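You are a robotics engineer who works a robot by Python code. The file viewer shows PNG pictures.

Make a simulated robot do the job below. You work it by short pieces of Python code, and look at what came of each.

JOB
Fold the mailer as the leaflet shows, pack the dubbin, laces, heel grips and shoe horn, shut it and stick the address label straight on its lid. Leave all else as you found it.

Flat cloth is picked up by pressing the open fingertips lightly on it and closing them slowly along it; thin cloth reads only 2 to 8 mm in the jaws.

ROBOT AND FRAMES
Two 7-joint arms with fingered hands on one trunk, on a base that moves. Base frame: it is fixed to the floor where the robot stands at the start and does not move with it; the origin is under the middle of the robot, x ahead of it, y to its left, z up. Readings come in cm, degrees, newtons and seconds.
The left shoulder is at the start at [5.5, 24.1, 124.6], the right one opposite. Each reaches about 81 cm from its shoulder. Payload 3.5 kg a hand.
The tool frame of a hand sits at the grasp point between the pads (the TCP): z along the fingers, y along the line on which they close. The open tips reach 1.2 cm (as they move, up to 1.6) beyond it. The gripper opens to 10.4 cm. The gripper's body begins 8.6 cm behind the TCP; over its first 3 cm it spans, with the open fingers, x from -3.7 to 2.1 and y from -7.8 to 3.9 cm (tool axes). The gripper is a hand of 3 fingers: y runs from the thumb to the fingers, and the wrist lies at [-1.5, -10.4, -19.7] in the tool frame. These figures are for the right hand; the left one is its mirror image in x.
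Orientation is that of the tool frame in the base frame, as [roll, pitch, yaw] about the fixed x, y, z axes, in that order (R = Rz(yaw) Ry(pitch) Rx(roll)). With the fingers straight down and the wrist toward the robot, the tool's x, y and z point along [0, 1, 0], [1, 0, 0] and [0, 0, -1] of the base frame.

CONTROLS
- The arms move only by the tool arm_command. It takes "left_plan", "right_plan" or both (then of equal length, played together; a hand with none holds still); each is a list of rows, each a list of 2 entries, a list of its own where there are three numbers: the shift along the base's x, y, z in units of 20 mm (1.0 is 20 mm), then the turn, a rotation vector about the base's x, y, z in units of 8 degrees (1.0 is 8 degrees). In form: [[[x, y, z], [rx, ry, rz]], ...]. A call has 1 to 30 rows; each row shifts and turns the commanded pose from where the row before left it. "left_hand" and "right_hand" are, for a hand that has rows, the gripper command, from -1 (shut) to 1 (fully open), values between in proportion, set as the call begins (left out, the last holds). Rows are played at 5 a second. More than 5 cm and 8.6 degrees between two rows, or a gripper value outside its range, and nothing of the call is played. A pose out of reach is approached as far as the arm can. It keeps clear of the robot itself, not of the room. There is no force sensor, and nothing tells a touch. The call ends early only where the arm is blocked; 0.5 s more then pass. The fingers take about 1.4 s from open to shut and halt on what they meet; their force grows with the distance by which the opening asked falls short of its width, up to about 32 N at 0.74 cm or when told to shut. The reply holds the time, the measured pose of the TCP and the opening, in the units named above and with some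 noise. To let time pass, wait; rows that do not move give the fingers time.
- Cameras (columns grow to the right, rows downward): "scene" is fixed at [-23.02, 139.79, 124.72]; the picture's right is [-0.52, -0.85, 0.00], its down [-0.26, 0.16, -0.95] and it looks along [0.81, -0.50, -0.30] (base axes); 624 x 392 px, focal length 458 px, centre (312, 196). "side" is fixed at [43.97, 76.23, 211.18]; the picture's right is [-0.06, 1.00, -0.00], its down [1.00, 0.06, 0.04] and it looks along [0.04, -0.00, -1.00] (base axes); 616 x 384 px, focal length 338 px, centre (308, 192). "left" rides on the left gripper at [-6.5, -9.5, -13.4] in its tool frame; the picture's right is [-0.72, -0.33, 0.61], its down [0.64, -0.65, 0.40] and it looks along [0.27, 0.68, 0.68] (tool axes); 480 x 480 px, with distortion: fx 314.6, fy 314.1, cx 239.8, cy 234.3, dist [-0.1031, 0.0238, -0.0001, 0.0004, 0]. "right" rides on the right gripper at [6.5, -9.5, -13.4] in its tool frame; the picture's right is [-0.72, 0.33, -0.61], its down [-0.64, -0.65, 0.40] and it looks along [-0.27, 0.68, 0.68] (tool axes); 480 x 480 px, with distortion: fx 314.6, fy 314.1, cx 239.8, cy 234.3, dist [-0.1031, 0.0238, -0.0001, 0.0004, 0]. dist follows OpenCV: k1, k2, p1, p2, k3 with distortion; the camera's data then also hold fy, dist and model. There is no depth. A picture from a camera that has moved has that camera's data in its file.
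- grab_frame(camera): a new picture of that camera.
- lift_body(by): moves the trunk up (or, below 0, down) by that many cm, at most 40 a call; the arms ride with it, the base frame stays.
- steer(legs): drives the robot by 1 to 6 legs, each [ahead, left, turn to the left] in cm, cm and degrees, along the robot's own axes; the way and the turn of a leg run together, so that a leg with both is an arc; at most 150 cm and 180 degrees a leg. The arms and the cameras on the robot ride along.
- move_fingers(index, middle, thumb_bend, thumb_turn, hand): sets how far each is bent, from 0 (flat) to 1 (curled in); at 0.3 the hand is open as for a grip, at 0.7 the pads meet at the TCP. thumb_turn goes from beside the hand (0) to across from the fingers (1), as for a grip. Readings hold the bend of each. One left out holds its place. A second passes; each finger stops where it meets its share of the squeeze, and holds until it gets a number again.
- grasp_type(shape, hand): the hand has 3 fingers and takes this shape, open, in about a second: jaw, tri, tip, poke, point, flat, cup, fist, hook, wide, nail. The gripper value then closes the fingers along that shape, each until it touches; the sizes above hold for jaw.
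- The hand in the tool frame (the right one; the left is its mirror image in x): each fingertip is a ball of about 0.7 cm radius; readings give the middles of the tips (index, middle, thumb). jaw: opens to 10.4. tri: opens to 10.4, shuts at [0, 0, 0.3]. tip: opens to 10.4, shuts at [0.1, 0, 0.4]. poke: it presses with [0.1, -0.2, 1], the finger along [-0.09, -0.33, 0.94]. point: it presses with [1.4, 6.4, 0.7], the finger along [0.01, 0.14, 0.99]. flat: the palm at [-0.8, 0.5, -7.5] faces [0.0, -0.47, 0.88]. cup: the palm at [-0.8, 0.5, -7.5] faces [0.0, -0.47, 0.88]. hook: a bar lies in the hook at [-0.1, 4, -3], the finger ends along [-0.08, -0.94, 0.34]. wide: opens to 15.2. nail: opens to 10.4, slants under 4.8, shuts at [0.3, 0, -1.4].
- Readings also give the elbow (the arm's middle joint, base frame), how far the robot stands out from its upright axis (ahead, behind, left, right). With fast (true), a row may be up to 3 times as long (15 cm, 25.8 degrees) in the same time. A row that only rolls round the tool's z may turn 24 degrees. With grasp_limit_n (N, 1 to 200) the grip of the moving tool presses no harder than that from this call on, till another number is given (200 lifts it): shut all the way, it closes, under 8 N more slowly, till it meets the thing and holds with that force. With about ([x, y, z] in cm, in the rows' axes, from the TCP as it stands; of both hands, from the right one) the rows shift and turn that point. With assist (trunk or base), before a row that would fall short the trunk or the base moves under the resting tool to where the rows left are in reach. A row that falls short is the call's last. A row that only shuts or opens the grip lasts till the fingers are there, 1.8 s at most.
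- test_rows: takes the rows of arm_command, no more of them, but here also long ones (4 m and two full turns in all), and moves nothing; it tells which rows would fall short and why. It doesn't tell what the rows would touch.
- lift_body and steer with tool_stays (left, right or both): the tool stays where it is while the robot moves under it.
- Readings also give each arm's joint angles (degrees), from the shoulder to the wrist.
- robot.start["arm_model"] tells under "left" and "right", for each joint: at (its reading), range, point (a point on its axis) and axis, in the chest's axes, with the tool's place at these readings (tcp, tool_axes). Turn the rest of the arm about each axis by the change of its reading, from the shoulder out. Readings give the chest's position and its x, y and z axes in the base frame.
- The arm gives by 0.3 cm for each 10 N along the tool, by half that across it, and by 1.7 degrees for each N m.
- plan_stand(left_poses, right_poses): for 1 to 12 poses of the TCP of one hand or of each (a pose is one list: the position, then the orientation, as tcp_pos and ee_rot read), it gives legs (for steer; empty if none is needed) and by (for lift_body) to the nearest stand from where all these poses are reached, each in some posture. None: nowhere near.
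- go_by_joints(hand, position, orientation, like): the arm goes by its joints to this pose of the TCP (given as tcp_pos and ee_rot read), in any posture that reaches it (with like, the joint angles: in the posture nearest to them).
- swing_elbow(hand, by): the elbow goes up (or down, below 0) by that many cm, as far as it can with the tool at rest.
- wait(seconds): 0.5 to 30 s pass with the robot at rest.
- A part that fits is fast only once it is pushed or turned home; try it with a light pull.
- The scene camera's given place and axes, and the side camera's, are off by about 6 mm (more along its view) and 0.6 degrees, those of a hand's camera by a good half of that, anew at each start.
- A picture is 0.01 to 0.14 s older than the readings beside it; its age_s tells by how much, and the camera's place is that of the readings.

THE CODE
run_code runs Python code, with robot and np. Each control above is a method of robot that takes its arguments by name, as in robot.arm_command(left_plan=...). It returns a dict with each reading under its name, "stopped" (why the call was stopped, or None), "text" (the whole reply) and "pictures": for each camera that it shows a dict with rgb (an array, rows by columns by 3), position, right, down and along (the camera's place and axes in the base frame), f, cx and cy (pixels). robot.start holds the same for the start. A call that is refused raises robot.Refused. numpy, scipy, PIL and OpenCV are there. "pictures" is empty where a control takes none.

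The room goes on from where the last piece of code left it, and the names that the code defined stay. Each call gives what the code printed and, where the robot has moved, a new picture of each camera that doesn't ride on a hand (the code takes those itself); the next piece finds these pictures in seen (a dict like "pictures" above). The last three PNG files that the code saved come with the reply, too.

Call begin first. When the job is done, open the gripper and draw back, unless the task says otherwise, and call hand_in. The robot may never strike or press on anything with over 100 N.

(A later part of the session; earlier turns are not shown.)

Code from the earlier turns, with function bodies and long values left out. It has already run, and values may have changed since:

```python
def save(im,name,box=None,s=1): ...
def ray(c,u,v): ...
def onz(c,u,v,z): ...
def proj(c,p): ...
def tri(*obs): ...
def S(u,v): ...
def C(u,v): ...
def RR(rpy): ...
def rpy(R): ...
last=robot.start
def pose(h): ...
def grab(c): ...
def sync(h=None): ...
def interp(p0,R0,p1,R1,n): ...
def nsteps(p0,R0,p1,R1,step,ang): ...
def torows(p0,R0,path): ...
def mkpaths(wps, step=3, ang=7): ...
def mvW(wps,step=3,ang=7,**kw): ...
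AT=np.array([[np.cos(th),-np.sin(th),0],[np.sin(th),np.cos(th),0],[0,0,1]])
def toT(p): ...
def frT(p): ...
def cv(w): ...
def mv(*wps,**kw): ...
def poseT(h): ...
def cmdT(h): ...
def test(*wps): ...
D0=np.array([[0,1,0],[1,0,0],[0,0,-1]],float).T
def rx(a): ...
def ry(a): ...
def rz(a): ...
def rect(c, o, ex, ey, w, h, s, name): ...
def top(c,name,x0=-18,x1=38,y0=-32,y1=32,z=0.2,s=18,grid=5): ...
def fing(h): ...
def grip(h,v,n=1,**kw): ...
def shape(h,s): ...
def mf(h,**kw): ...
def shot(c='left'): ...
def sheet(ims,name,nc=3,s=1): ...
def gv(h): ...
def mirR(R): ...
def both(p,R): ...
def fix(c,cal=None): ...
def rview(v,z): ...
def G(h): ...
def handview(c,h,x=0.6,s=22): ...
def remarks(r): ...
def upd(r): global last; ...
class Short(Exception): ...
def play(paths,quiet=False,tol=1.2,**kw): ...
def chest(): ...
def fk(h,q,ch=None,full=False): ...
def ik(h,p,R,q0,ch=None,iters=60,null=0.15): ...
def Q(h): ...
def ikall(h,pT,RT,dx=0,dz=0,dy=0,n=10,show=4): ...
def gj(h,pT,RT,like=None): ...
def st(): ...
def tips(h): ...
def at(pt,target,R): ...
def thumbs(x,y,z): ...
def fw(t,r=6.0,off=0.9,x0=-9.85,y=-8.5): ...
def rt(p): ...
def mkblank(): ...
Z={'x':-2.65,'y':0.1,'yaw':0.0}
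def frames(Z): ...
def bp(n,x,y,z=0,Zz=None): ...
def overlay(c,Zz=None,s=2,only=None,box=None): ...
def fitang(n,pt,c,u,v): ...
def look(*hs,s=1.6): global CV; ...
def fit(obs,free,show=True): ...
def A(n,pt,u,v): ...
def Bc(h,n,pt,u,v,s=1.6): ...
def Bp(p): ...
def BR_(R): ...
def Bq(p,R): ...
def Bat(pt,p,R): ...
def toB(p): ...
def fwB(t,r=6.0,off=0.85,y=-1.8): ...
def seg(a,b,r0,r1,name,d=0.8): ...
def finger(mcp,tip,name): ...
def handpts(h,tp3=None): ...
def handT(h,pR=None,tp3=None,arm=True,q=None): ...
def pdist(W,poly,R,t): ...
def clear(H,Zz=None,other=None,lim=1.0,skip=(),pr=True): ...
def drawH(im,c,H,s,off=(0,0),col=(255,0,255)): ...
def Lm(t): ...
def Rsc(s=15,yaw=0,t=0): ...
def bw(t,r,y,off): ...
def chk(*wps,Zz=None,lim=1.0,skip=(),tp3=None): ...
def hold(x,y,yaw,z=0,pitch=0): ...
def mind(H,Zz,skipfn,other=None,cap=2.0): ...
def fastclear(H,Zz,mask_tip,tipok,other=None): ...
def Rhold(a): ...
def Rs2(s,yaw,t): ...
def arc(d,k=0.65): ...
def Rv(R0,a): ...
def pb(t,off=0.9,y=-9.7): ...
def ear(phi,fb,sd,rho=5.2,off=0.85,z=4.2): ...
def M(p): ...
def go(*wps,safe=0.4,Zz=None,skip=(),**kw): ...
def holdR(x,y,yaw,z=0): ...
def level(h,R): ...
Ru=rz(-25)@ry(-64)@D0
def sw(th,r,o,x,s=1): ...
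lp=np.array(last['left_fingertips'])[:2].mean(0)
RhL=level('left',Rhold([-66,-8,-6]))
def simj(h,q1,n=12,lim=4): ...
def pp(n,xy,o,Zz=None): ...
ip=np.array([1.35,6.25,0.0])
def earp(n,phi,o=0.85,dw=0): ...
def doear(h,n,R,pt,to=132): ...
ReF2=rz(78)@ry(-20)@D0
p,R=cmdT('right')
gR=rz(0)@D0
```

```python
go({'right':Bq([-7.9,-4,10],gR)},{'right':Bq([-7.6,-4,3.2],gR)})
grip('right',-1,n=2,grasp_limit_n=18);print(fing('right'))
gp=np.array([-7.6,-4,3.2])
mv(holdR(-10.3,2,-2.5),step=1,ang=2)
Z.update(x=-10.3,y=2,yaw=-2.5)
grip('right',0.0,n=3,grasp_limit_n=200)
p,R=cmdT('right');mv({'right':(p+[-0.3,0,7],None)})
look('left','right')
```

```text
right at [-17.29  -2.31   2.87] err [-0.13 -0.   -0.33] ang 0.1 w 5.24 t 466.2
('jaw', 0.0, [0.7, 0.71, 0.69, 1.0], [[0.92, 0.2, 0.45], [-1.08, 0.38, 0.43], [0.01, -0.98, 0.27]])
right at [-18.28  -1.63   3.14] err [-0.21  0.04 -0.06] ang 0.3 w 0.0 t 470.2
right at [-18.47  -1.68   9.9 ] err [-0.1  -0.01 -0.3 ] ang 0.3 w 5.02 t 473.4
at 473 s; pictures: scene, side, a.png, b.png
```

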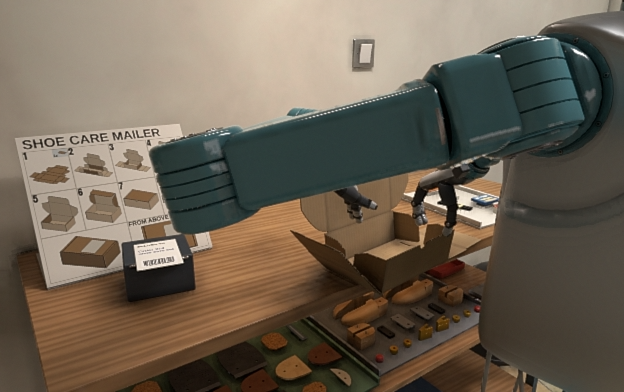

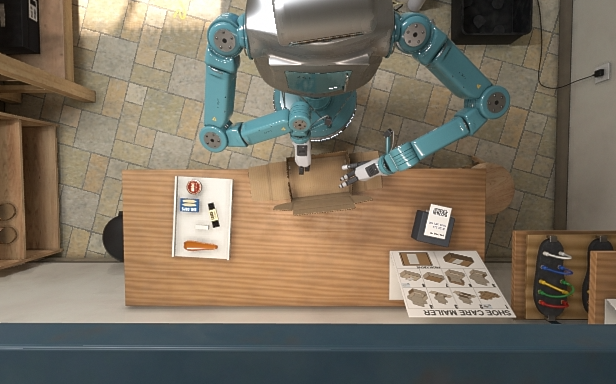

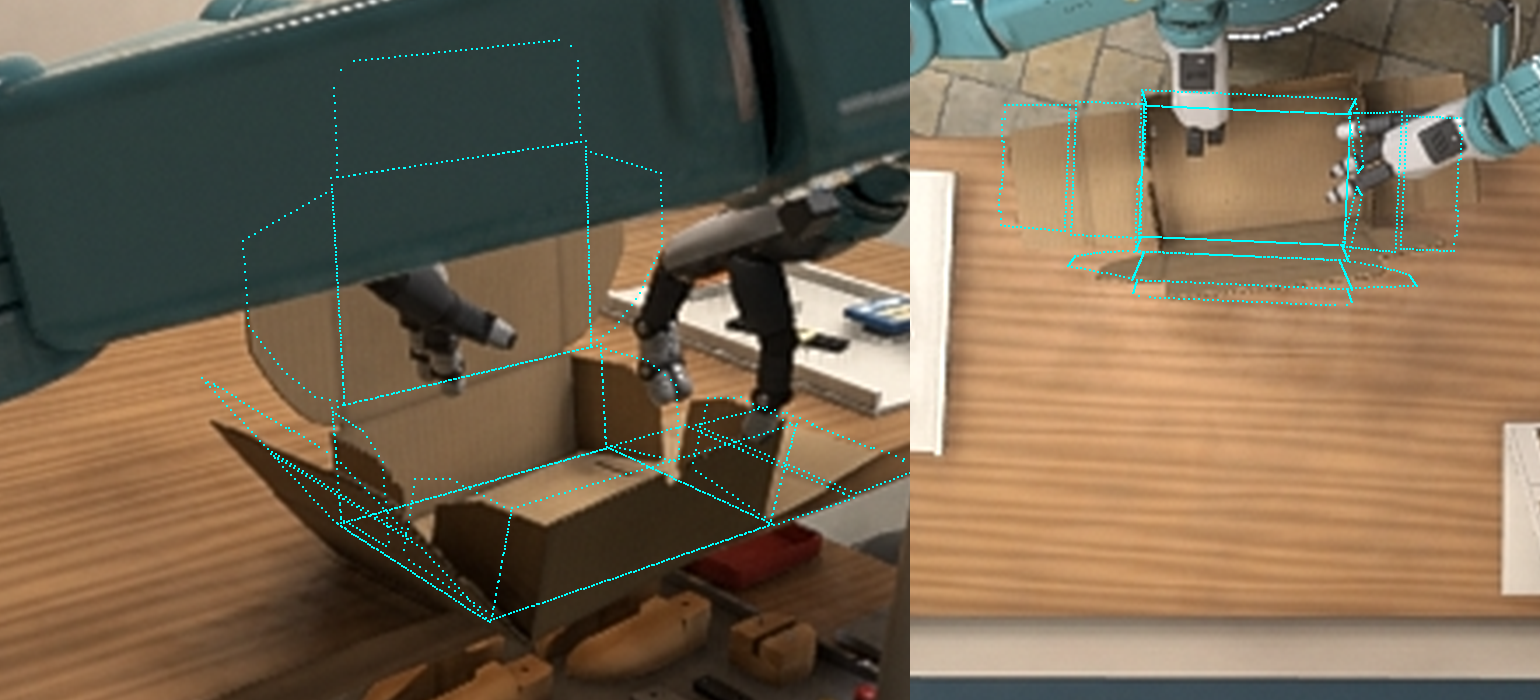

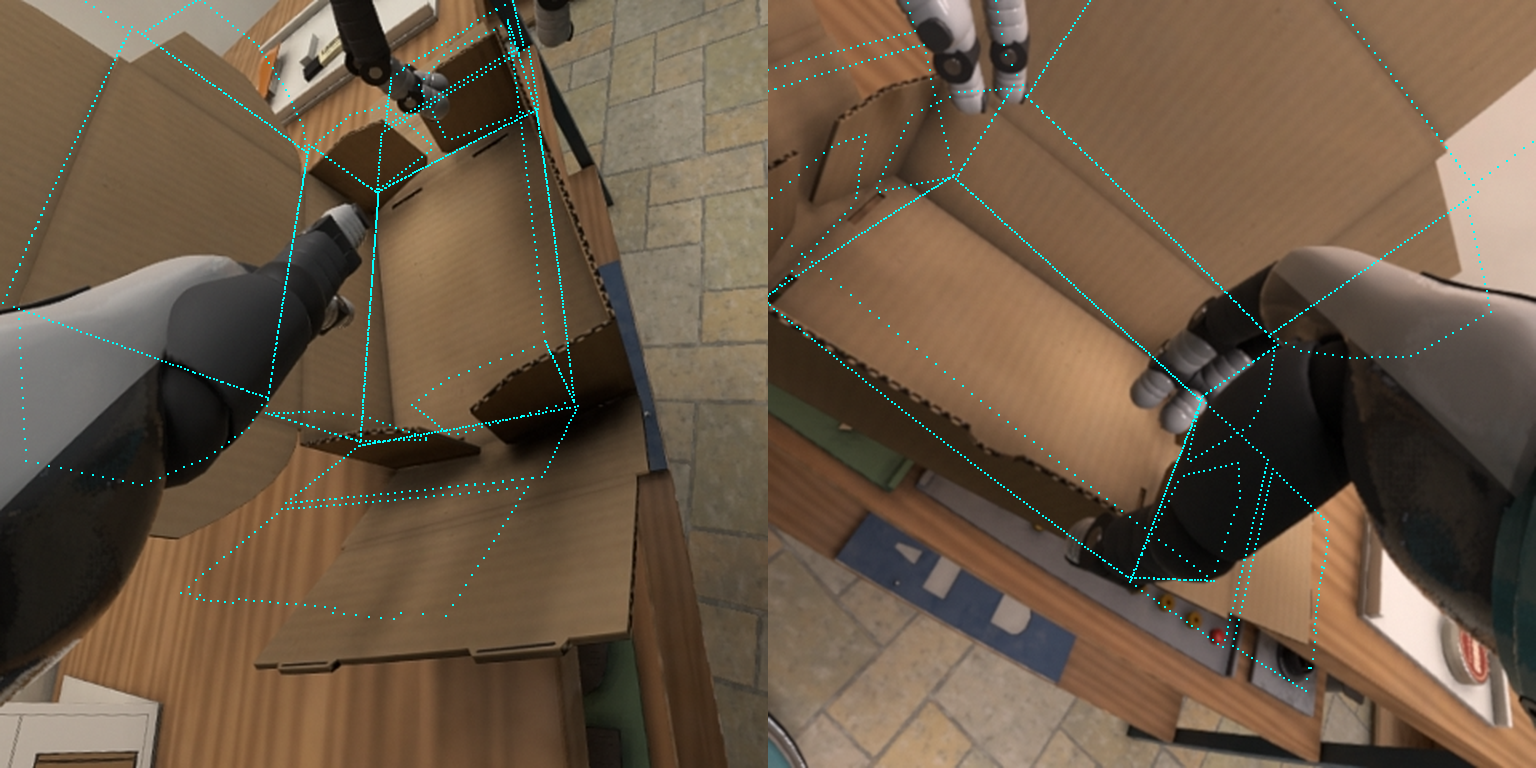

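```python
fit([Bc('left','iL',(6.6,26.45),255,666),Bc('left','iL',(-6.6,26.45),631,642),Bc('left','sL',(-7.3,18.7),650,474),Bc('left','F',(-14.35,11),615,318),Bc('left','B',(14.45,11),302,441),Bc('left','lid',(28.35,-10.1),118,58),Bc('left','floor',(7.15,-11.25),377,214),Bc('right','floor',(7.15,11.25),898,177),Bc('right','lid',(28.35,-10.1),1437,158),Bc('right','iR',(-6.6,-26.45),1312,647),A('iL',(-6.6,26.45),1463,74),A('iL',(6.6,26.45),1478,202),A('iR',(-6.6,-26.45),1010,126),A('iR',(6.6,-26.45),1026,252),A('F',(-14.35,11),546,527),A('floor',(-7.15,11.25),530,640),A('iL',(6.6,26.45),211,423),A('F',(-14.35,-11),787,428)],['x','y','yaw','sL','F','B','lid'])
look('left','right')
```

```text
{'x': -11.74, 'y': 3.12, 'yaw': 6.04, 'sL': 47.2, 'F': 82.94, 'B': 82.52, 'lid': -2.14} res [2.3 0.4 3.8 1.6 0.8 0.9 1.4 4.  8.1 3.4 1.1 0.7 0.9 1.8 1.4 1.6 0.9 2.3]
at 473 s; pictures: a.png, b.png
```

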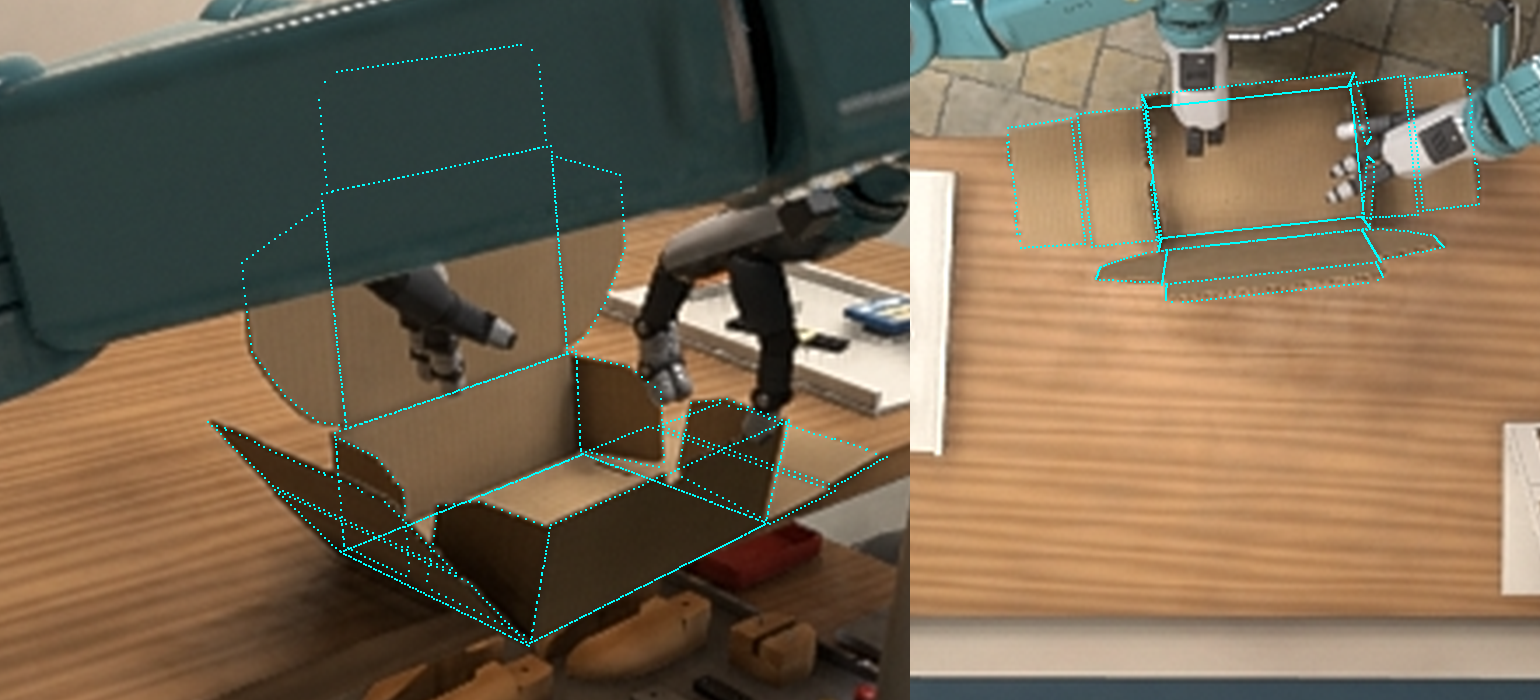

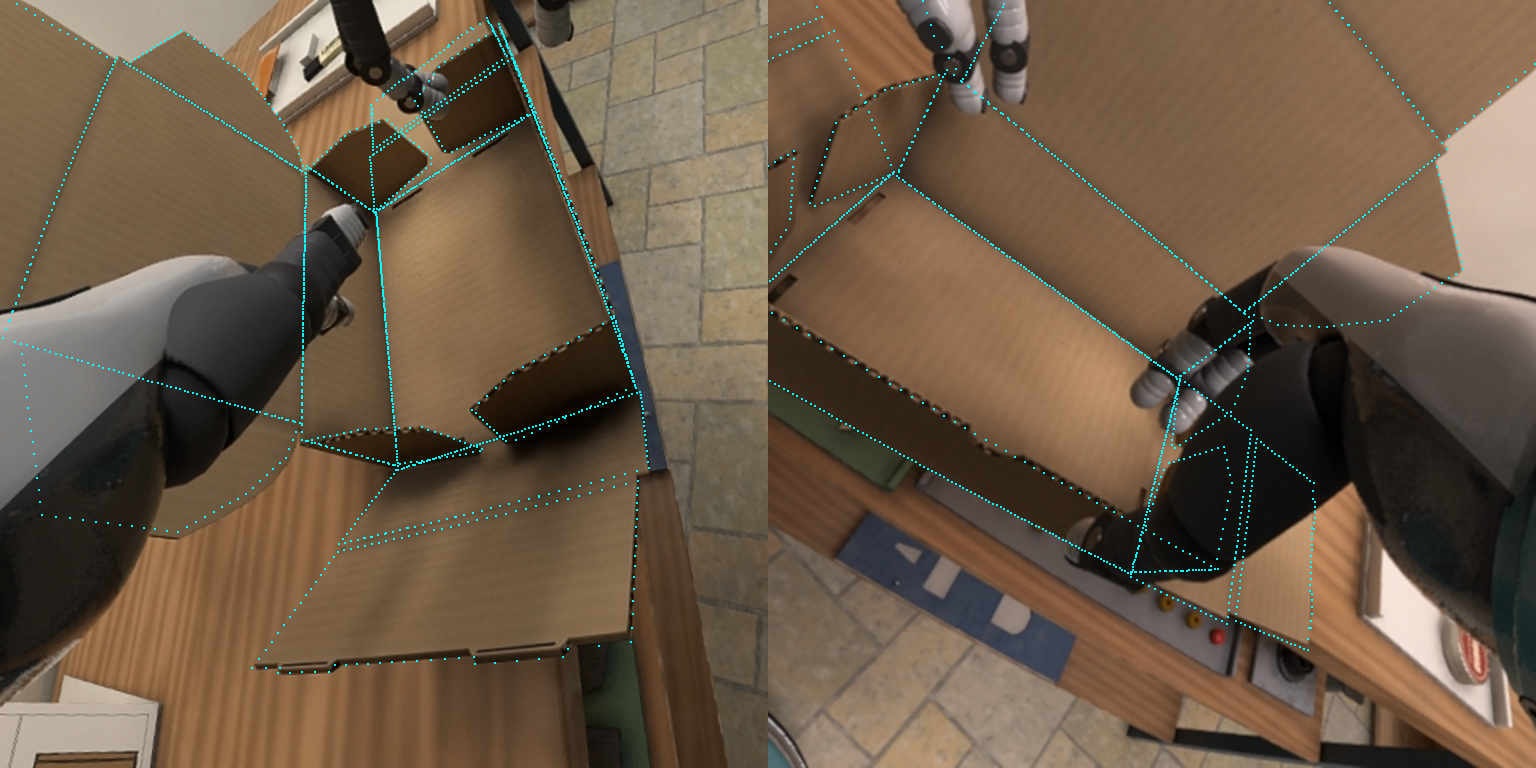

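```python
go({'right':Bq([-8,-17,11.5],rz(20)@ry(-10)@D0)},safe=0.2)
shape('right','point');print(fing('right'))
go({'left':Bat(lp,[1.6,5,8],RhL)},{'left':Bat(lp,[1.6,0,3],RhL)},safe=0.2)
RuR=mirR(Ru)
tp0=np.array([-15.75,-15.2,-2.2]);print(toB(tp0))
go({'right':at(ip,[-18,-19,10],rz(30)@ry(-40)@D0)},{'right':at(ip,[-21,-17,4],RuR)},{'right':at(ip,tp0+[-4,0,0],RuR)})
st()
mv({'left':Bat(lp,[1.6,0,0.2],RhL)},step=1)
print(fing('left'))
look('left','right')
```

```text
REM: ['right hand out of reach, approached as far as the arm can: row 3 (row 3: joint 4 at its end (1 is at the shoulder); short by 1.6 cm and 4.0 degrees)']
right at [-17.99  -8.1   10.72] err [-0.09  6.53 -0.78] ang 15.4 w 5.02 t 474.4
Traceback (most recent call last):
  File "code94", line 15, in go
    return mv(*wps,**kw)
  File "code5", line 51, in mv
    def mv(*wps,**kw): return mvW([cv(w) for w in wps],**kw)
                              ~~~^^^^^^^^^^^^^^^^^^^^^^^^^^^
  File "code5", line 43, in mvW
    def mvW(wps,step=3,ang=7,**kw): return play(mkpaths(wps,step,ang),**kw)
                                           ~~~~^^^^^^^^^^^^^^^^^^^^^^^^^^^^
  File "code13", line 28, in play
    raise Short('fell short')
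Short: fell short
at 474 s; pictures: scene, side
```

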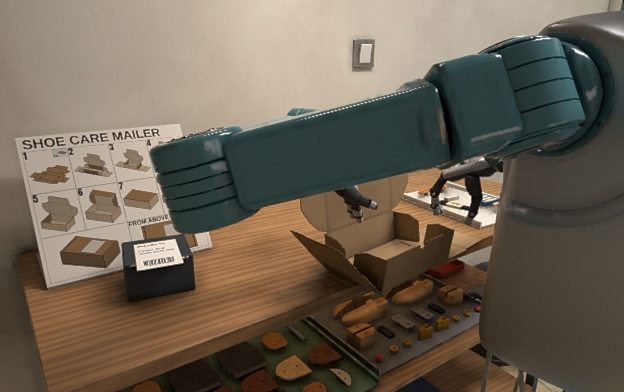

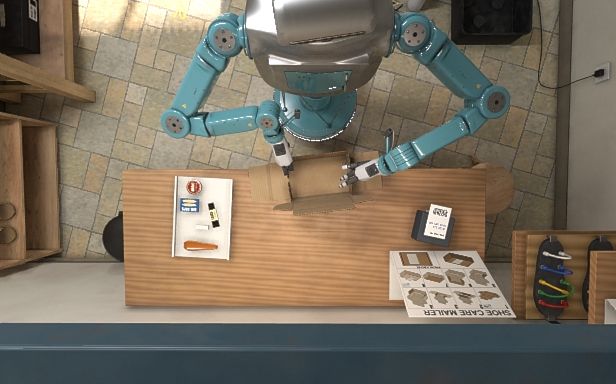

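```python
w=[{'right':([-15.5,-11,10.7],rz(18)@ry(-18)@D0)},{'right':([-15,-19,10],rz(30)@ry(-30)@D0)}]
chk(*w)
go(*w,safe=0.2)
shape('right','point');print(fing('right'))
go({'left':Bat(lp,[1.6,5,8],RhL)},{'left':Bat(lp,[1.6,0,3],RhL)},safe=0.2)
RuR=mirR(Ru)
tp0=np.array([-15.75,-15.2,-2.2]);print(toB(tp0))
go({'right':at(ip,[-18,-18,9],rz(28)@ry(-50)@D0)},{'right':at(ip,[-21,-17,4],RuR)},{'right':at(ip,tp0+[-4,0,0],RuR)})
st()
mv({'left':Bat(lp,[1.6,0,0.2],RhL)},step=1)
print(fing('left'))
look('left','right')
```

```text
chk n 5 {} margin {'right': 0} err {'right': np.float64(1.2)}
REM: ['right hand out of reach, approached as far as the arm can: row 1 (row 1: joint 4 at its end (1 is at the shoulder); short by 1.0 cm and 4.0 degrees)']
right at [-17.81  -8.23  10.58] err [-2.81 10.77  0.58] ang 30.3 w 5.02 t 474.9
Traceback (most recent call last):
  File "code94", line 15, in go
    return mv(*wps,**kw)
  File "code5", line 51, in mv
    def mv(*wps,**kw): return mvW([cv(w) for w in wps],**kw)
                              ~~~^^^^^^^^^^^^^^^^^^^^^^^^^^^
  File "code5", line 43, in mvW
    def mvW(wps,step=3,ang=7,**kw): return play(mkpaths(wps,step,ang),**kw)
                                           ~~~~^^^^^^^^^^^^^^^^^^^^^^^^^^^^
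  File "code13", line 28, in play
    raise Short('fell short')
Short: fell short
at 475 s; pictures: scene, side
```

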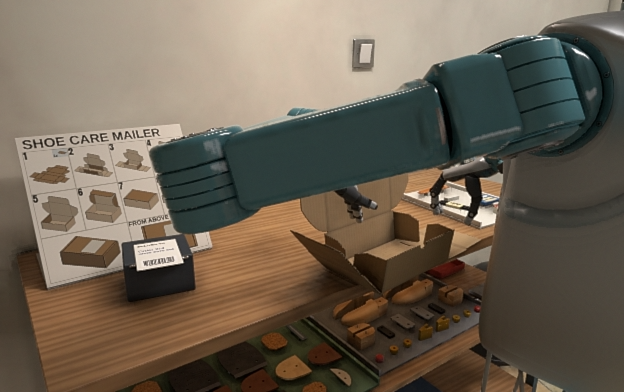

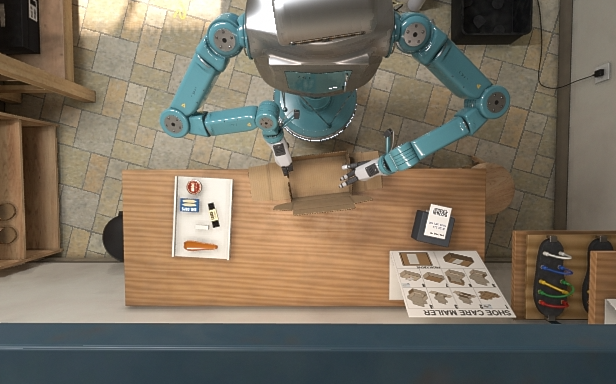

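```python
def go(*wps,safe=0.4,Zz=None,skip=(),reach=True,**kw):
    paths=mkpaths([cv(w) for w in wps],3,10);qs={h:Q(h) for h in paths};worst={}
    for i in range(len(next(iter(paths.values())))):
        Hs={}
        for h in('left','right'):
            if h in paths:
                p,R=paths[h][i];qs[h],e,m=ik(h,p,R,qs[h],iters=14,null=0.1);Hs[h]=handT(h,(toT(p),AT.T@R),q=qs[h])
                if reach and e>0.4: worst[h+' reach']=(round(e,1),i,np.round(qs[h]))
            else: Hs[h]=handT(h)
        for h in paths:
            for k,v in clear(Hs[h],Zz,Hs['left' if h=='right' else 'right'],safe,skip,False).items():
                k=h[0]+':'+k
                if v<worst.get(k,(9,))[0]: worst[k]=(v,i)
    if worst: print('TOO CLOSE',worst);raise Short('clearance')
    return mv(*wps,**kw)
R=cmdT('right')[1]
go({'right':([-13,-9,10.5],R)},{'right':([-12,-20,9],rz(35)@ry(-15)@D0)},safe=0.2)
shape('right','point');print(fing('right'))
go({'left':Bat(lp,[1.6,5,8],RhL)},{'left':Bat(lp,[1.6,0,3],RhL)},safe=0.2)
RuR=mirR(Ru)
tp0=np.array([-15.75,-15.2,-2.2]);print(toB(tp0))
go({'right':at(ip,[-13,-18,9],rz(35)@ry(-50)@D0)},{'right':at(ip,[-21,-17,4],RuR)},{'right':at(ip,tp0+[-4,0,0],RuR)})
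st()
mv({'left':Bat(lp,[1.6,0,0.2],RhL)},step=1)
print(fing('left'))
look('left','right')
```

```text
right at [-11.93 -19.88   8.93] err [ 0.07  0.12 -0.07] ang 0.5 w 5.02 t 476.7
('point', 0.0, [0.26, 0.97, 0.98, 0.63], [[1.35, 6.65, -0.19], [-0.99, -0.76, -5.31], [1.81, 3.27, -2.57]])
left at [-14.79  10.63   2.38] err [-0.07 -0.18 -0.15] ang 0.5 w 4.08 t 479.8
[ -5.92 -17.8   -2.2 ]
right at [-21.76 -17.28  -7.93] err [-0.1   0.3  -0.11] ang 0.2 w 9.6 t 482.9
base [-0.9, 75.44, 3.6] chest [-51.09   2.49  39.09] [-30.3, 45.1]
left [-14.78  10.63   2.4 ] [ 61.6  42.1 -80.3 116.8  49.9 -56.3  15.9] elbow [-29.24  45.17  24.81]
right [-21.76 -17.28  -7.93] [  -4.6   40.7  -54.5   79.1 -135.1  -64.6  163.3] elbow [-52.22 -39.47  14.47]
left at [-14.64  10.62   0.13] err [ 0.08 -0.18  0.4 ] ang 1.0 w 4.07 t 484.0
('fingers', 4.07, [0.11, 0.07, 0.33, 0.04], [[-0.82, 8.3, -1.11], [1.11, 9.54, -1.05], [-4.08, 5.77, -4.95]])
at 484 s; pictures: scene, side, a.png, b.png
```

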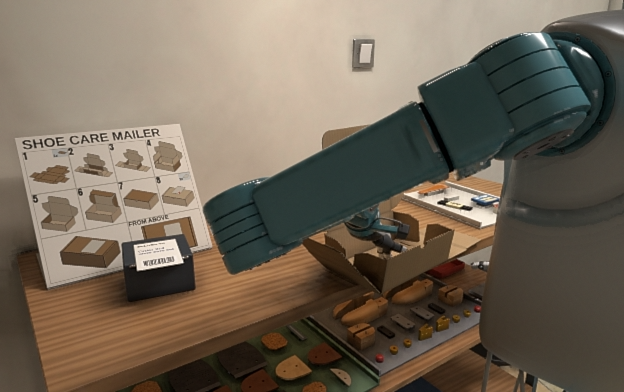

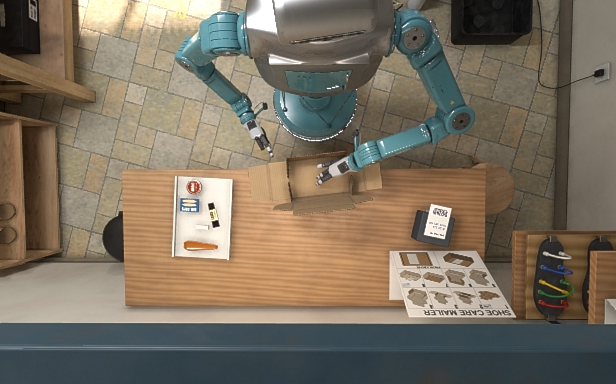

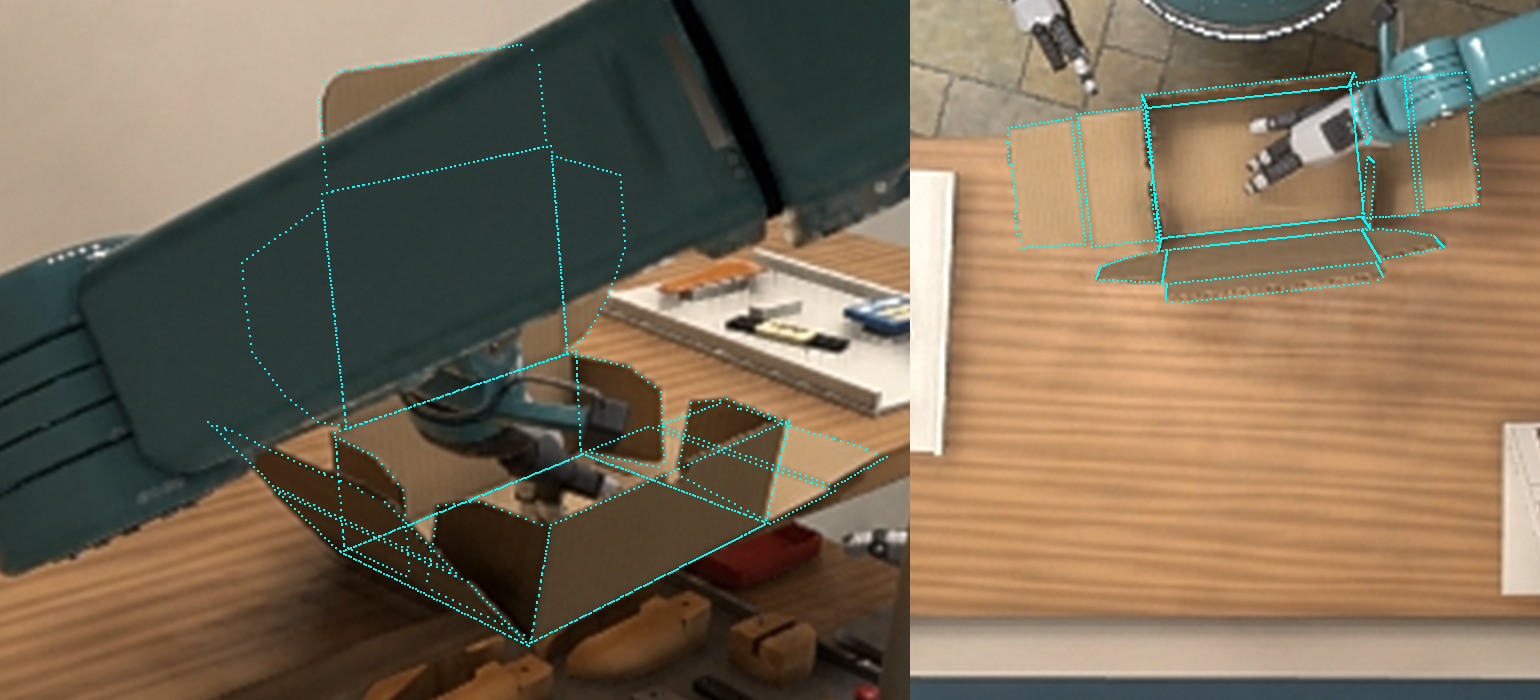

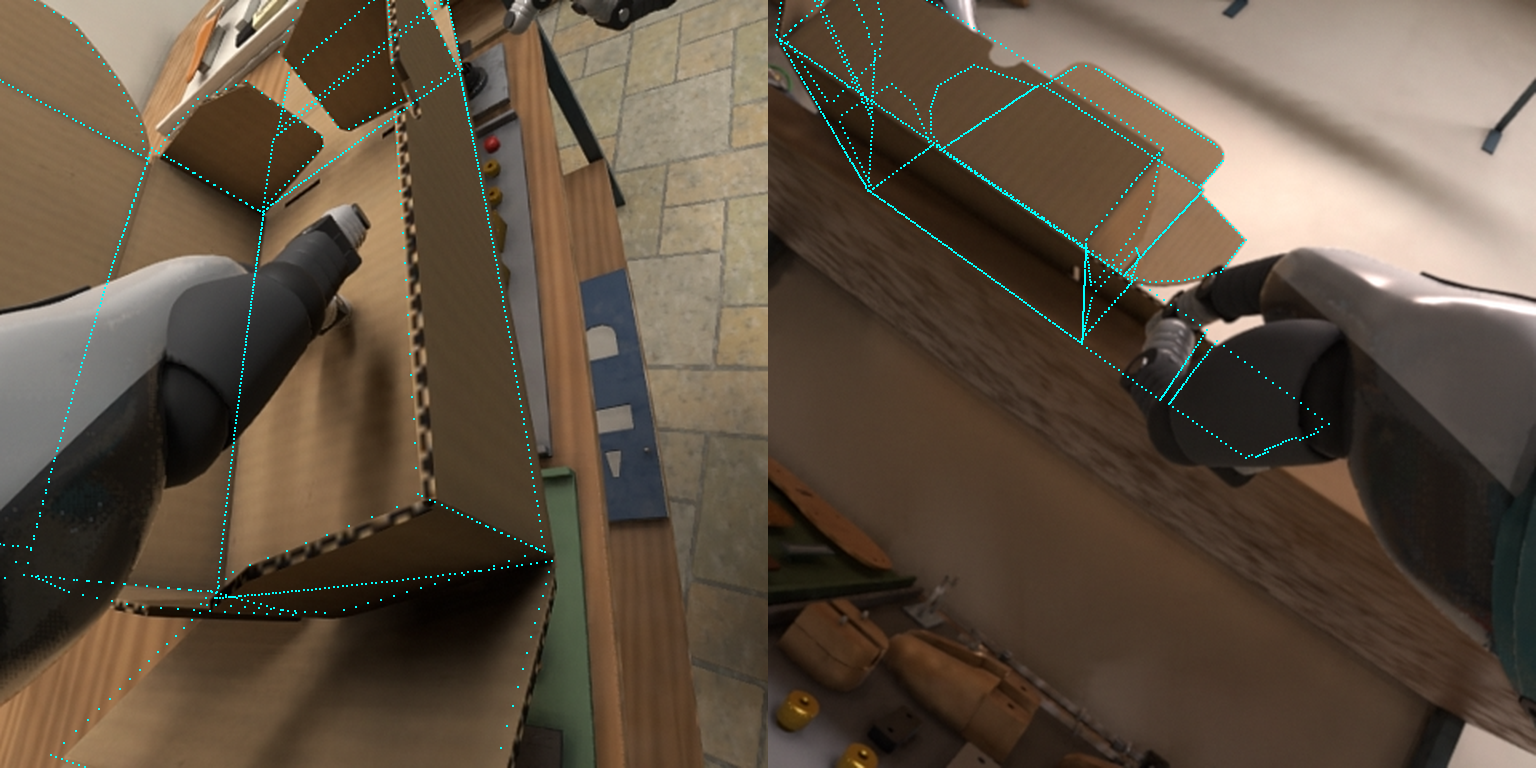

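```python
print(fing('right'))
ip=np.array(last['right_fingertips'][0])
w1=[{'right':at(ip,tp0,RuR)},{'right':at(ip,tp0+[0,0.2,3.3],RuR)},{'right':at(ip,tp0+[1.0,0.6,4.0],RuR)}]
print(toB(tp0+[1.0,0.6,4.0]))
ths=[38,46,54,62]
w2=[]
for th in ths:
    f=(th-28)/36
    w2.append({'right':Bat(ip,sw(th,6.0,1.3-0.35*f,-4.9,-1),mirR(rz(-19-20*f)@ry(-64+6*f)@D0))})
chk(*w1,*w2,skip=('sR','iR','pR'),lim=1.5)
test(*w1,*w2)
for w,th in zip(w2,ths): clear(handT('right',w['right']),dict(Z,sR=th),lim=0.8)
clear(handT('right',w1[-1]['right']),dict(Z,sR=30),lim=0.8)
```

```text
('point', 9.6, [0.29, 1.0, 0.98, 0.87], [[1.44, 6.31, 0.02], [-0.96, -0.68, -5.69], [1.81, 3.11, -2.78]])
[ -4.86 -17.3    1.8 ]
chk n 9 {'r:idxT/table': (0.5, 1)} margin {'right': 7} err {'right': np.float64(0.0)}
every row is in reach
right fingertips at the last pose, as now bent (base frame): [[40.3, 63.2, 86.8], [36.2, 55.3, 83.9], [37.3, 60.6, 85.5]]
    {'idx2/sR': 0.2, 'idx2/pR': 0.2, 'idxT/sR': 0.3, 'idx1/sR': 0.3, 'idx1/pR': 0.4, 'idx2/iR': 0.4, 'idx1/iR': 0.4, 'idxT/pR': 0.6}
    {'idxT/sR': 0.2, 'idx2/sR': 0.3, 'idx2/pR': 0.4, 'idx2/iR': 0.5, 'idx1/sR': 0.6, 'idxT/pR': 0.6, 'idx1/pR': 0.6, 'idx1/iR': 0.6}
    {'idxT/sR': 0.2, 'idx2/sR': 0.5, 'idx2/pR': 0.5, 'idxT/pR': 0.6, 'idx2/iR': 0.7}
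    {'idxT/sR': 0.1, 'idx2/sR': 0.6, 'idxT/pR': 0.6, 'idx2/pR': 0.6}
    {'idx2/sR': 0.3, 'idx1/sR': 0.3, 'idx2/pR': 0.3, 'idxT/sR': 0.5, 'idx1/pR': 0.5, 'idx2/iR': 0.5, 'idx1/iR': 0.5, 'idxT/pR': 0.8}
at 484 s; pictures: scene, side
```

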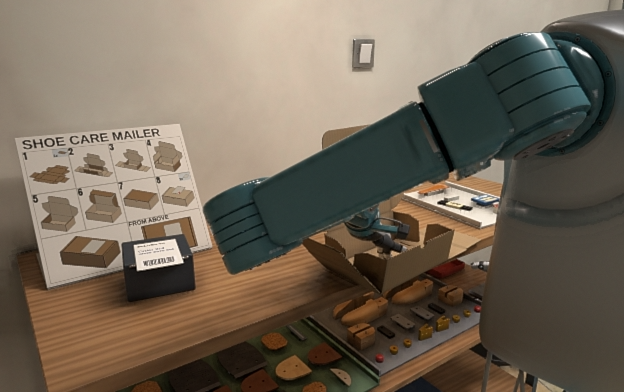

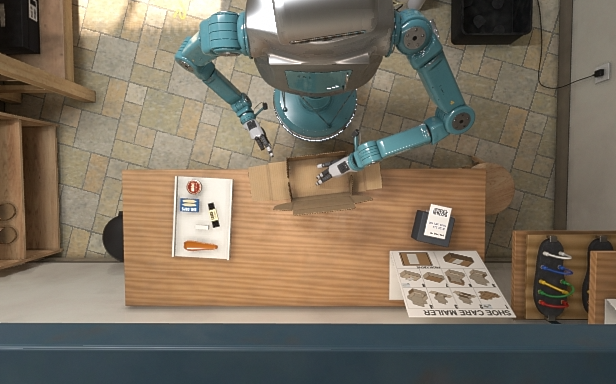

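```python
mv(w1[0],step=1.5);mv(*w1[1:],step=1)
w2.append({'right':Bat(ip,sw(69,6.0,0.9,-4.9,-1),mirR(rz(-42)@ry(-57)@D0))})
mv(*w2,step=1.0)
Z['sR']=67;st()
look('left','right')
```

```text
right at [-17.62 -17.45  -7.95] err [ 0.04  0.23 -0.09] ang 0.2 w 9.6 t 485.1
right at [-16.68 -17.07  -3.97] err [-0.01  0.02 -0.11] ang 0.2 w 9.6 t 486.8
right at [-16.46 -15.02   0.03] err [-0.11  0.07 -0.02] ang 0.6 w 9.6 t 488.5
base [-0.9, 75.44, 3.6] chest [-51.06   2.57  38.94] [-30.3, 45.1]
left [-14.69  10.41   0.11] [ 58.2  42.  -80.8 114.5  46.3 -52.1  15.5] elbow [-30.12  44.71  23.66]
right [-16.46 -15.02   0.03] [  30.9   61.3  -85.5   97.4 -127.6  -49.4  172.2] elbow [-41.91 -46.6   23.13]
at 488 s; pictures: scene, side, a.png, b.png
```

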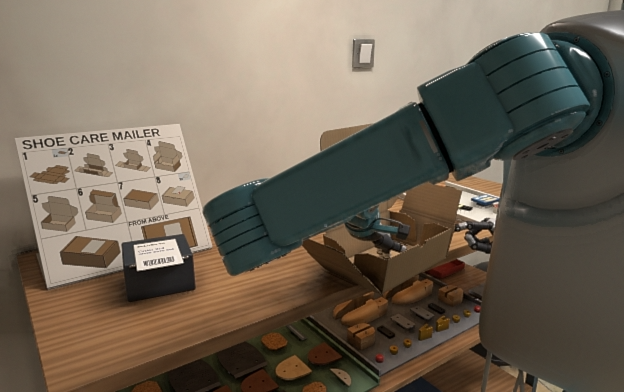

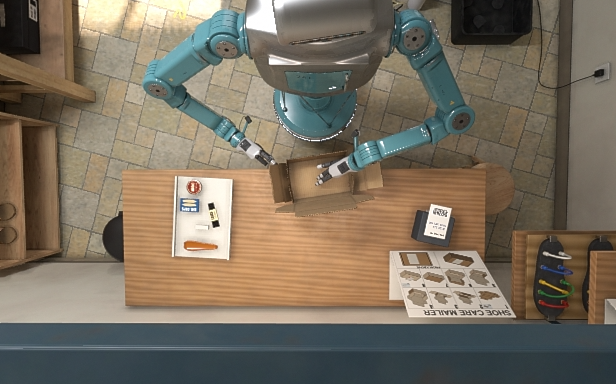

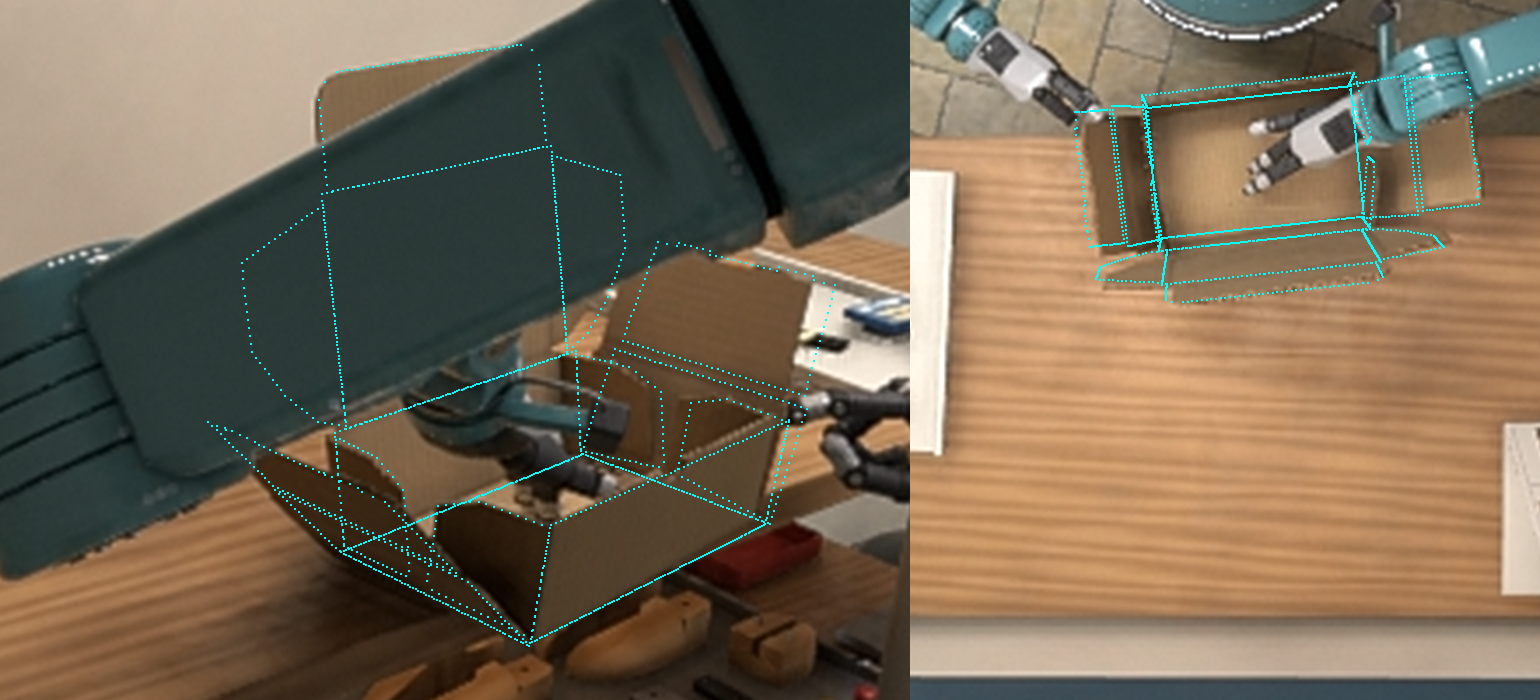

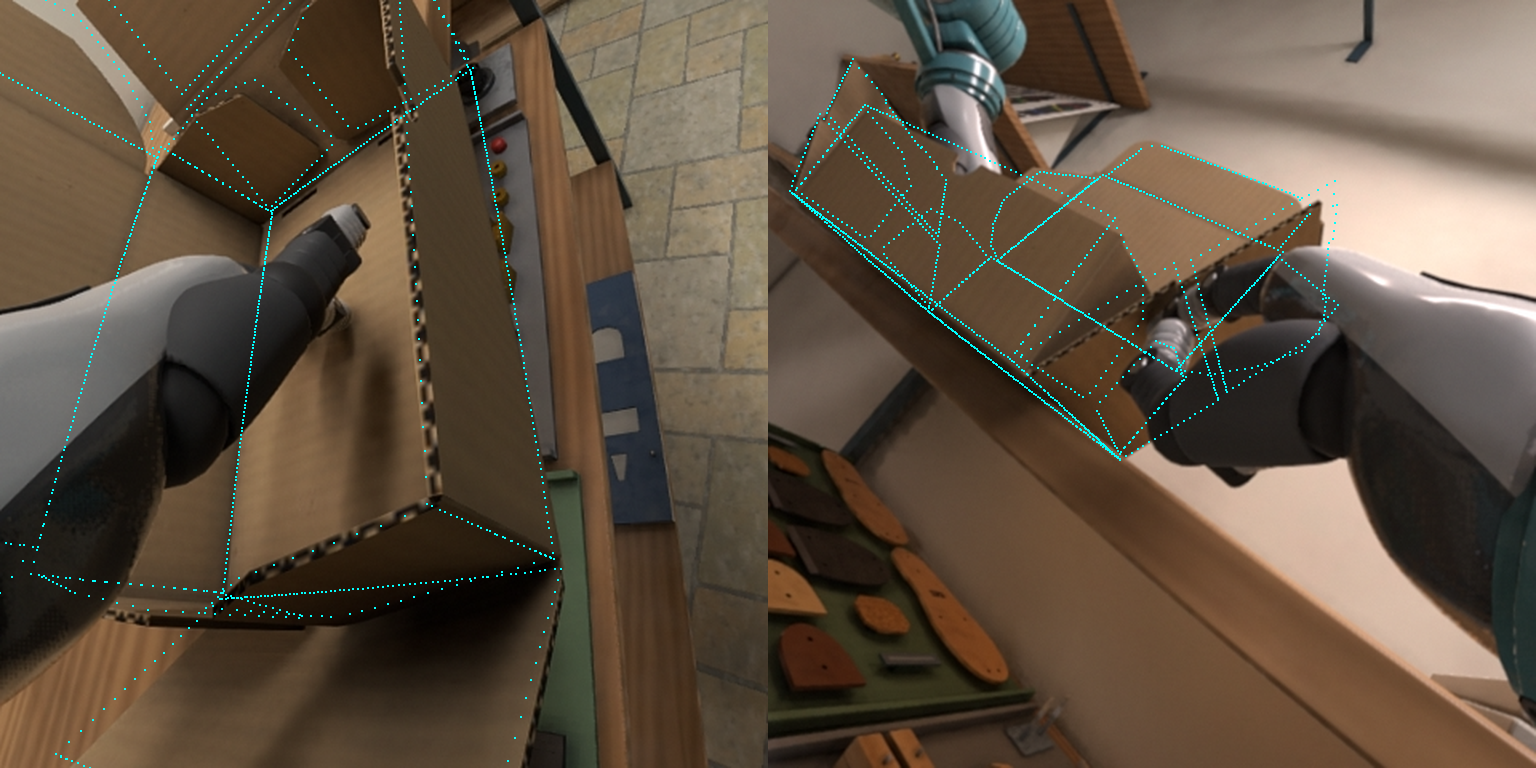

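```python
R=cmdT('right')[1]
mv(*[{'right':Bat(ip,sw(th,6.0,1.0,-4.9,-1),R)} for th in (58,46,36)],step=1.3)
mv({'right':Bat(ip,sw(28,6.3,1.1,-5.4,-1),R)},{'right':Bat(ip,sw(28,6.8,1.3,-11,-1),R)},step=2)
Z['sR']=39
p,R=cmdT('right')
go({'right':(p+[-1,-14,10],R)})
shape('right','jaw');mf('right',index=0.3,middle=0.3,thumb_bend=0.64);print(fing('right'))
st()
look('left','right')
```

```text
right at [-15.68 -17.53  -2.49] err [0.03 0.1  0.02] ang 0.3 w 0.02 t 489.8
right at [-21.64 -19.44  -3.14] err [ 0.02 -0.    0.05] ang 0.3 w 0.02 t 491.1
TOO CLOSE {'right reach': (np.float64(9.1), 5, array([  88.,   84., -147.,   90., -138.,  -79.,  172.]))}
Traceback (most recent call last):
  File "code123", line 6, in <module>
    go({'right':(p+[-1,-14,10],R)})
    ~~^^^^^^^^^^^^^^^^^^^^^^^^^^^^^
  File "code120", line 14, in go
    if worst: print('TOO CLOSE',worst);raise Short('clearance')
                                       ^^^^^^^^^^^^^^^^^^^^^^^^
Short: clearance
at 491 s; pictures: scene, side
```

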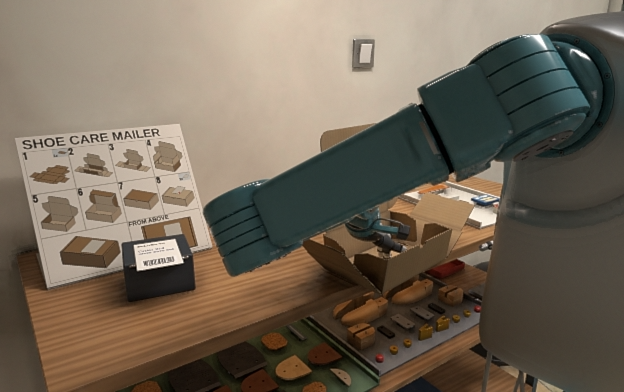

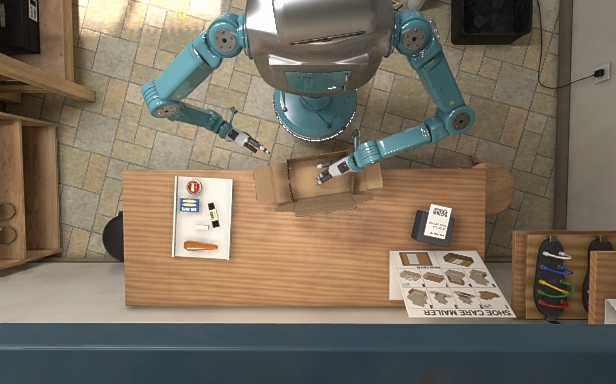

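```python
st()
tgt=(np.array([-17,-30,13.]),rz(65)@ry(-35)@D0)
o=ikall('right',*tgt,n=16,show=6)
for q,m,e in o[:6]: simj('right',q,n=16)
```

```text
base [-0.89, 75.44, 3.6] chest [-51.07   2.64  38.75] [-30.3, 45.1]
left [-14.72  10.42   0.08] [ 58.4  42.  -80.8 114.7  46.6 -52.3  15.5] elbow [-29.91  44.81  23.69]
right [-21.64 -19.44  -3.14] [  60.6   56.  -137.9   87.7 -116.5  -77.2  169.4] elbow [-35.4  -45.47  25.8 ]
   right [-23. 107. -17. 105.  25.  51.  40.] margin 39 elbow [-42. -50.  44.]
   right [-12.  55.  21. 105. -55.  67. 104.] margin 39 elbow [-52. -47.  22.]
   right [  3.  96. -32. 105.   5.  48.  57.] margin 39 elbow [-46. -52.  40.]
   right [ 39.  93. -65. 105.  -2.  48.  62.] margin 39 elbow [-47. -52.  38.]
   right [ 56.  93. -81. 105.  -3.  48.  64.] margin 39 elbow [-48. -52.  38.]
   right [ -3.  41.  27. 105. 111. -82. -68.] margin 33 elbow [-50. -42.  16.]
simj {'idxT/table': 0.6, 'idx2/table': 0.8, 'idx1/table': 1.7, 'mid1/table': 3.2, 'mid2/table': 3.3, 'idxT/sR': 3.6, 'thT/table': 3.8, 'palm/table': 3.9}
simj {'th1/table': -1.9, 'palm/table': -1.7, 'th2/table': -1.2, 'mid2/table': -1.1, 'mid1/table': -1.1, 'idx2/table': -1.1, 'idx1/table': -1.1, 'thT/table': -0.9, 'idxT/table': -0.8, 'idxT/iR': 0.4, 'idx2/iR': 0.5, 'idx1/iR': 0.6, 'palm/tray': 0.6, 'wrist/table': 1.2, 'wrist/tray': 1.8, 'mid2/tray': 2.2, 'idxT/sR': 2.3, 'thT/iR': 2.3, 'idx2/sR': 2.4, 'idx1/sR': 2.5, 'palm/iR': 2.5, 'idx2/pR': 2.9, 'idx1/pR': 2.9, 'th1/tray': 2.9, 'idxT/pR': 3.2, 'th2/tray': 3.4, 'mid1/iR': 3.6, 'mid1/tray': 3.8, 'th2/iR': 3.9}
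simj {'idxT/table': -0.8, 'idx2/table': -0.8, 'idx1/table': -0.8, 'mid1/table': 0.7, 'palm/table': 0.9, 'mid2/table': 1.8, 'thT/table': 2.3, 'idxT/tray': 3.3, 'idx2/tray': 3.4, 'idx1/tray': 3.4, 'idxT/sR': 3.6, 'th2/table': 4.0, 'mid1/tray': 4.0}
simj {'palm/table': -1.3, 'mid1/table': -1.1, 'idx2/table': -1.1, 'idx1/table': -1.1, 'idxT/table': -0.8, 'mid2/table': 0.3, 'thT/table': 0.8, 'idx1/tray': 1.5, 'idx2/tray': 1.6, 'mid1/tray': 1.7, 'palm/tray': 1.7, 'idxT/tray': 1.9, 'th1/table': 2.7, 'th2/table': 3.0, 'mid2/tray': 3.2, 'idxT/sR': 3.6}
simj {'palm/table': -1.4, 'mid1/table': -1.1, 'idx2/table': -1.1, 'idx1/table': -1.1, 'idxT/table': -0.8, 'mid2/table': -0.3, 'thT/table': 0.3, 'mid1/tray': 0.8, 'palm/tray': 0.8, 'idx1/tray': 1.0, 'idx2/tray': 1.0, 'idxT/tray': 1.5, 'th1/table': 1.8, 'th2/table': 2.4, 'mid2/tray': 2.6, 'idxT/sR': 3.6, 'thT/tray': 3.7}
simj {'palm/tray': -2.0, 'th1/table': -1.9, 'palm/table': -1.9, 'th1/tray': -1.9, 'th2/table': -1.2, 'mid2/table': -1.1, 'mid1/table': -1.1, 'idx2/table': -1.1, 'idx1/table': -1.1, 'mid1/tray': -1.1, 'mid2/tray': -1.1, 'idx2/tray': -1.1, 'idx1/tray': -1.1, 'thT/table': -0.9, 'idxT/table': -0.8, 'thT/tray': -0.8, 'idxT/tray': -0.8, 'th2/tray': -0.5, 'wrist/tray': 0.2, 'wrist/table': 0.4, 'cam/table': 0.4, 'idx2/iR': 1.7, 'idx1/iR': 1.7, 'idxT/iR': 1.8, 'idxT/pR': 2.1, 'wrist/iR': 2.2, 'idxT/sR': 2.4, 'idx2/pR': 2.5, 'idx2/sR': 2.9, 'fore/iR': 3.0, 'idx1/pR': 3.1, 'idx1/sR': 3.6, 'cam/tray': 3.8}
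at 491 s; pictures: none, as the robot has not moved
```

```python
def pathq(h,*wps):
    paths=mkpaths([cv(w) for w in wps],3,10);q=Q(h)
    for i,(p,R) in enumerate(paths[h]):
        q,e,m=ik(h,p,R,q,iters=14,null=0.1)
        if i%2==0 or i==len(paths[h])-1: print(i,toT(p).round(1),np.round(q),round(e,1))
w=[{'right':at(ip,[-22,-17,3],rz(22)@ry(-62)@D0)},{'right':at(ip,[-21,-20,14],rz(15)@ry(-55)@D0)},{'right':at(ip,[-12,-26,19],rz(15)@ry(-35)@D0)},{'right':at(ip,[-10,-26,17],rz(60)@ry(-20)@D0)}]
pathq('right',*w);chk(*w);test(*w)
```

```text
0 [-22.3 -19.4  -3. ] [  51.   59. -127.   92. -114.  -76.  163.] 0.0
2 [-23.6 -19.4  -2.7] [  33.   59. -112.   98. -106.  -81.  148.] 0.0
4 [-24.2 -20.2   0.3] [  23.   63. -102.  109. -102.  -81.  138.] 0.0
6 [-24.2 -21.6   6. ] [ 19.  74. -95. 125. -97. -76. 131.] 0.0
8 [-22.3 -23.9  10.5] [ 20.  86. -88. 139. -85. -68. 128.] 0.0
10 [-18.5 -27.1  13.8] [ 27. 100. -78. 144. -64. -50. 129.] 0.3
12 [-15.6 -29.4  15.3] [ 37. 105. -71. 138. -59. -22. 135.] 0.0
14 [-13.7 -30.6  15.1] [-25. 136. -29. 122. -97. -49. 172.] 5.7
16 [-11.7 -31.9  14.9] [ -41.  147.  -32.  105. -105.  -70.  172.] 9.1
chk n 17 {} margin {'right': 0} err {'right': np.float64(9.1)}
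right hand would fall short: row 3 (row 3: joint 4 at its end (1 is at the shoulder); short by 3.0 cm and 5.0 degrees; another posture of the arm reaches the last pose; with assist the robot looks for a place from which the rows are in reach)
right fingertips at the last pose, as now bent (base frame): [[46.1, 49.7, 98.9], [44.4, 41.1, 101.9], [44.0, 46.4, 100.4]]
at 491 s; pictures: scene, side
```

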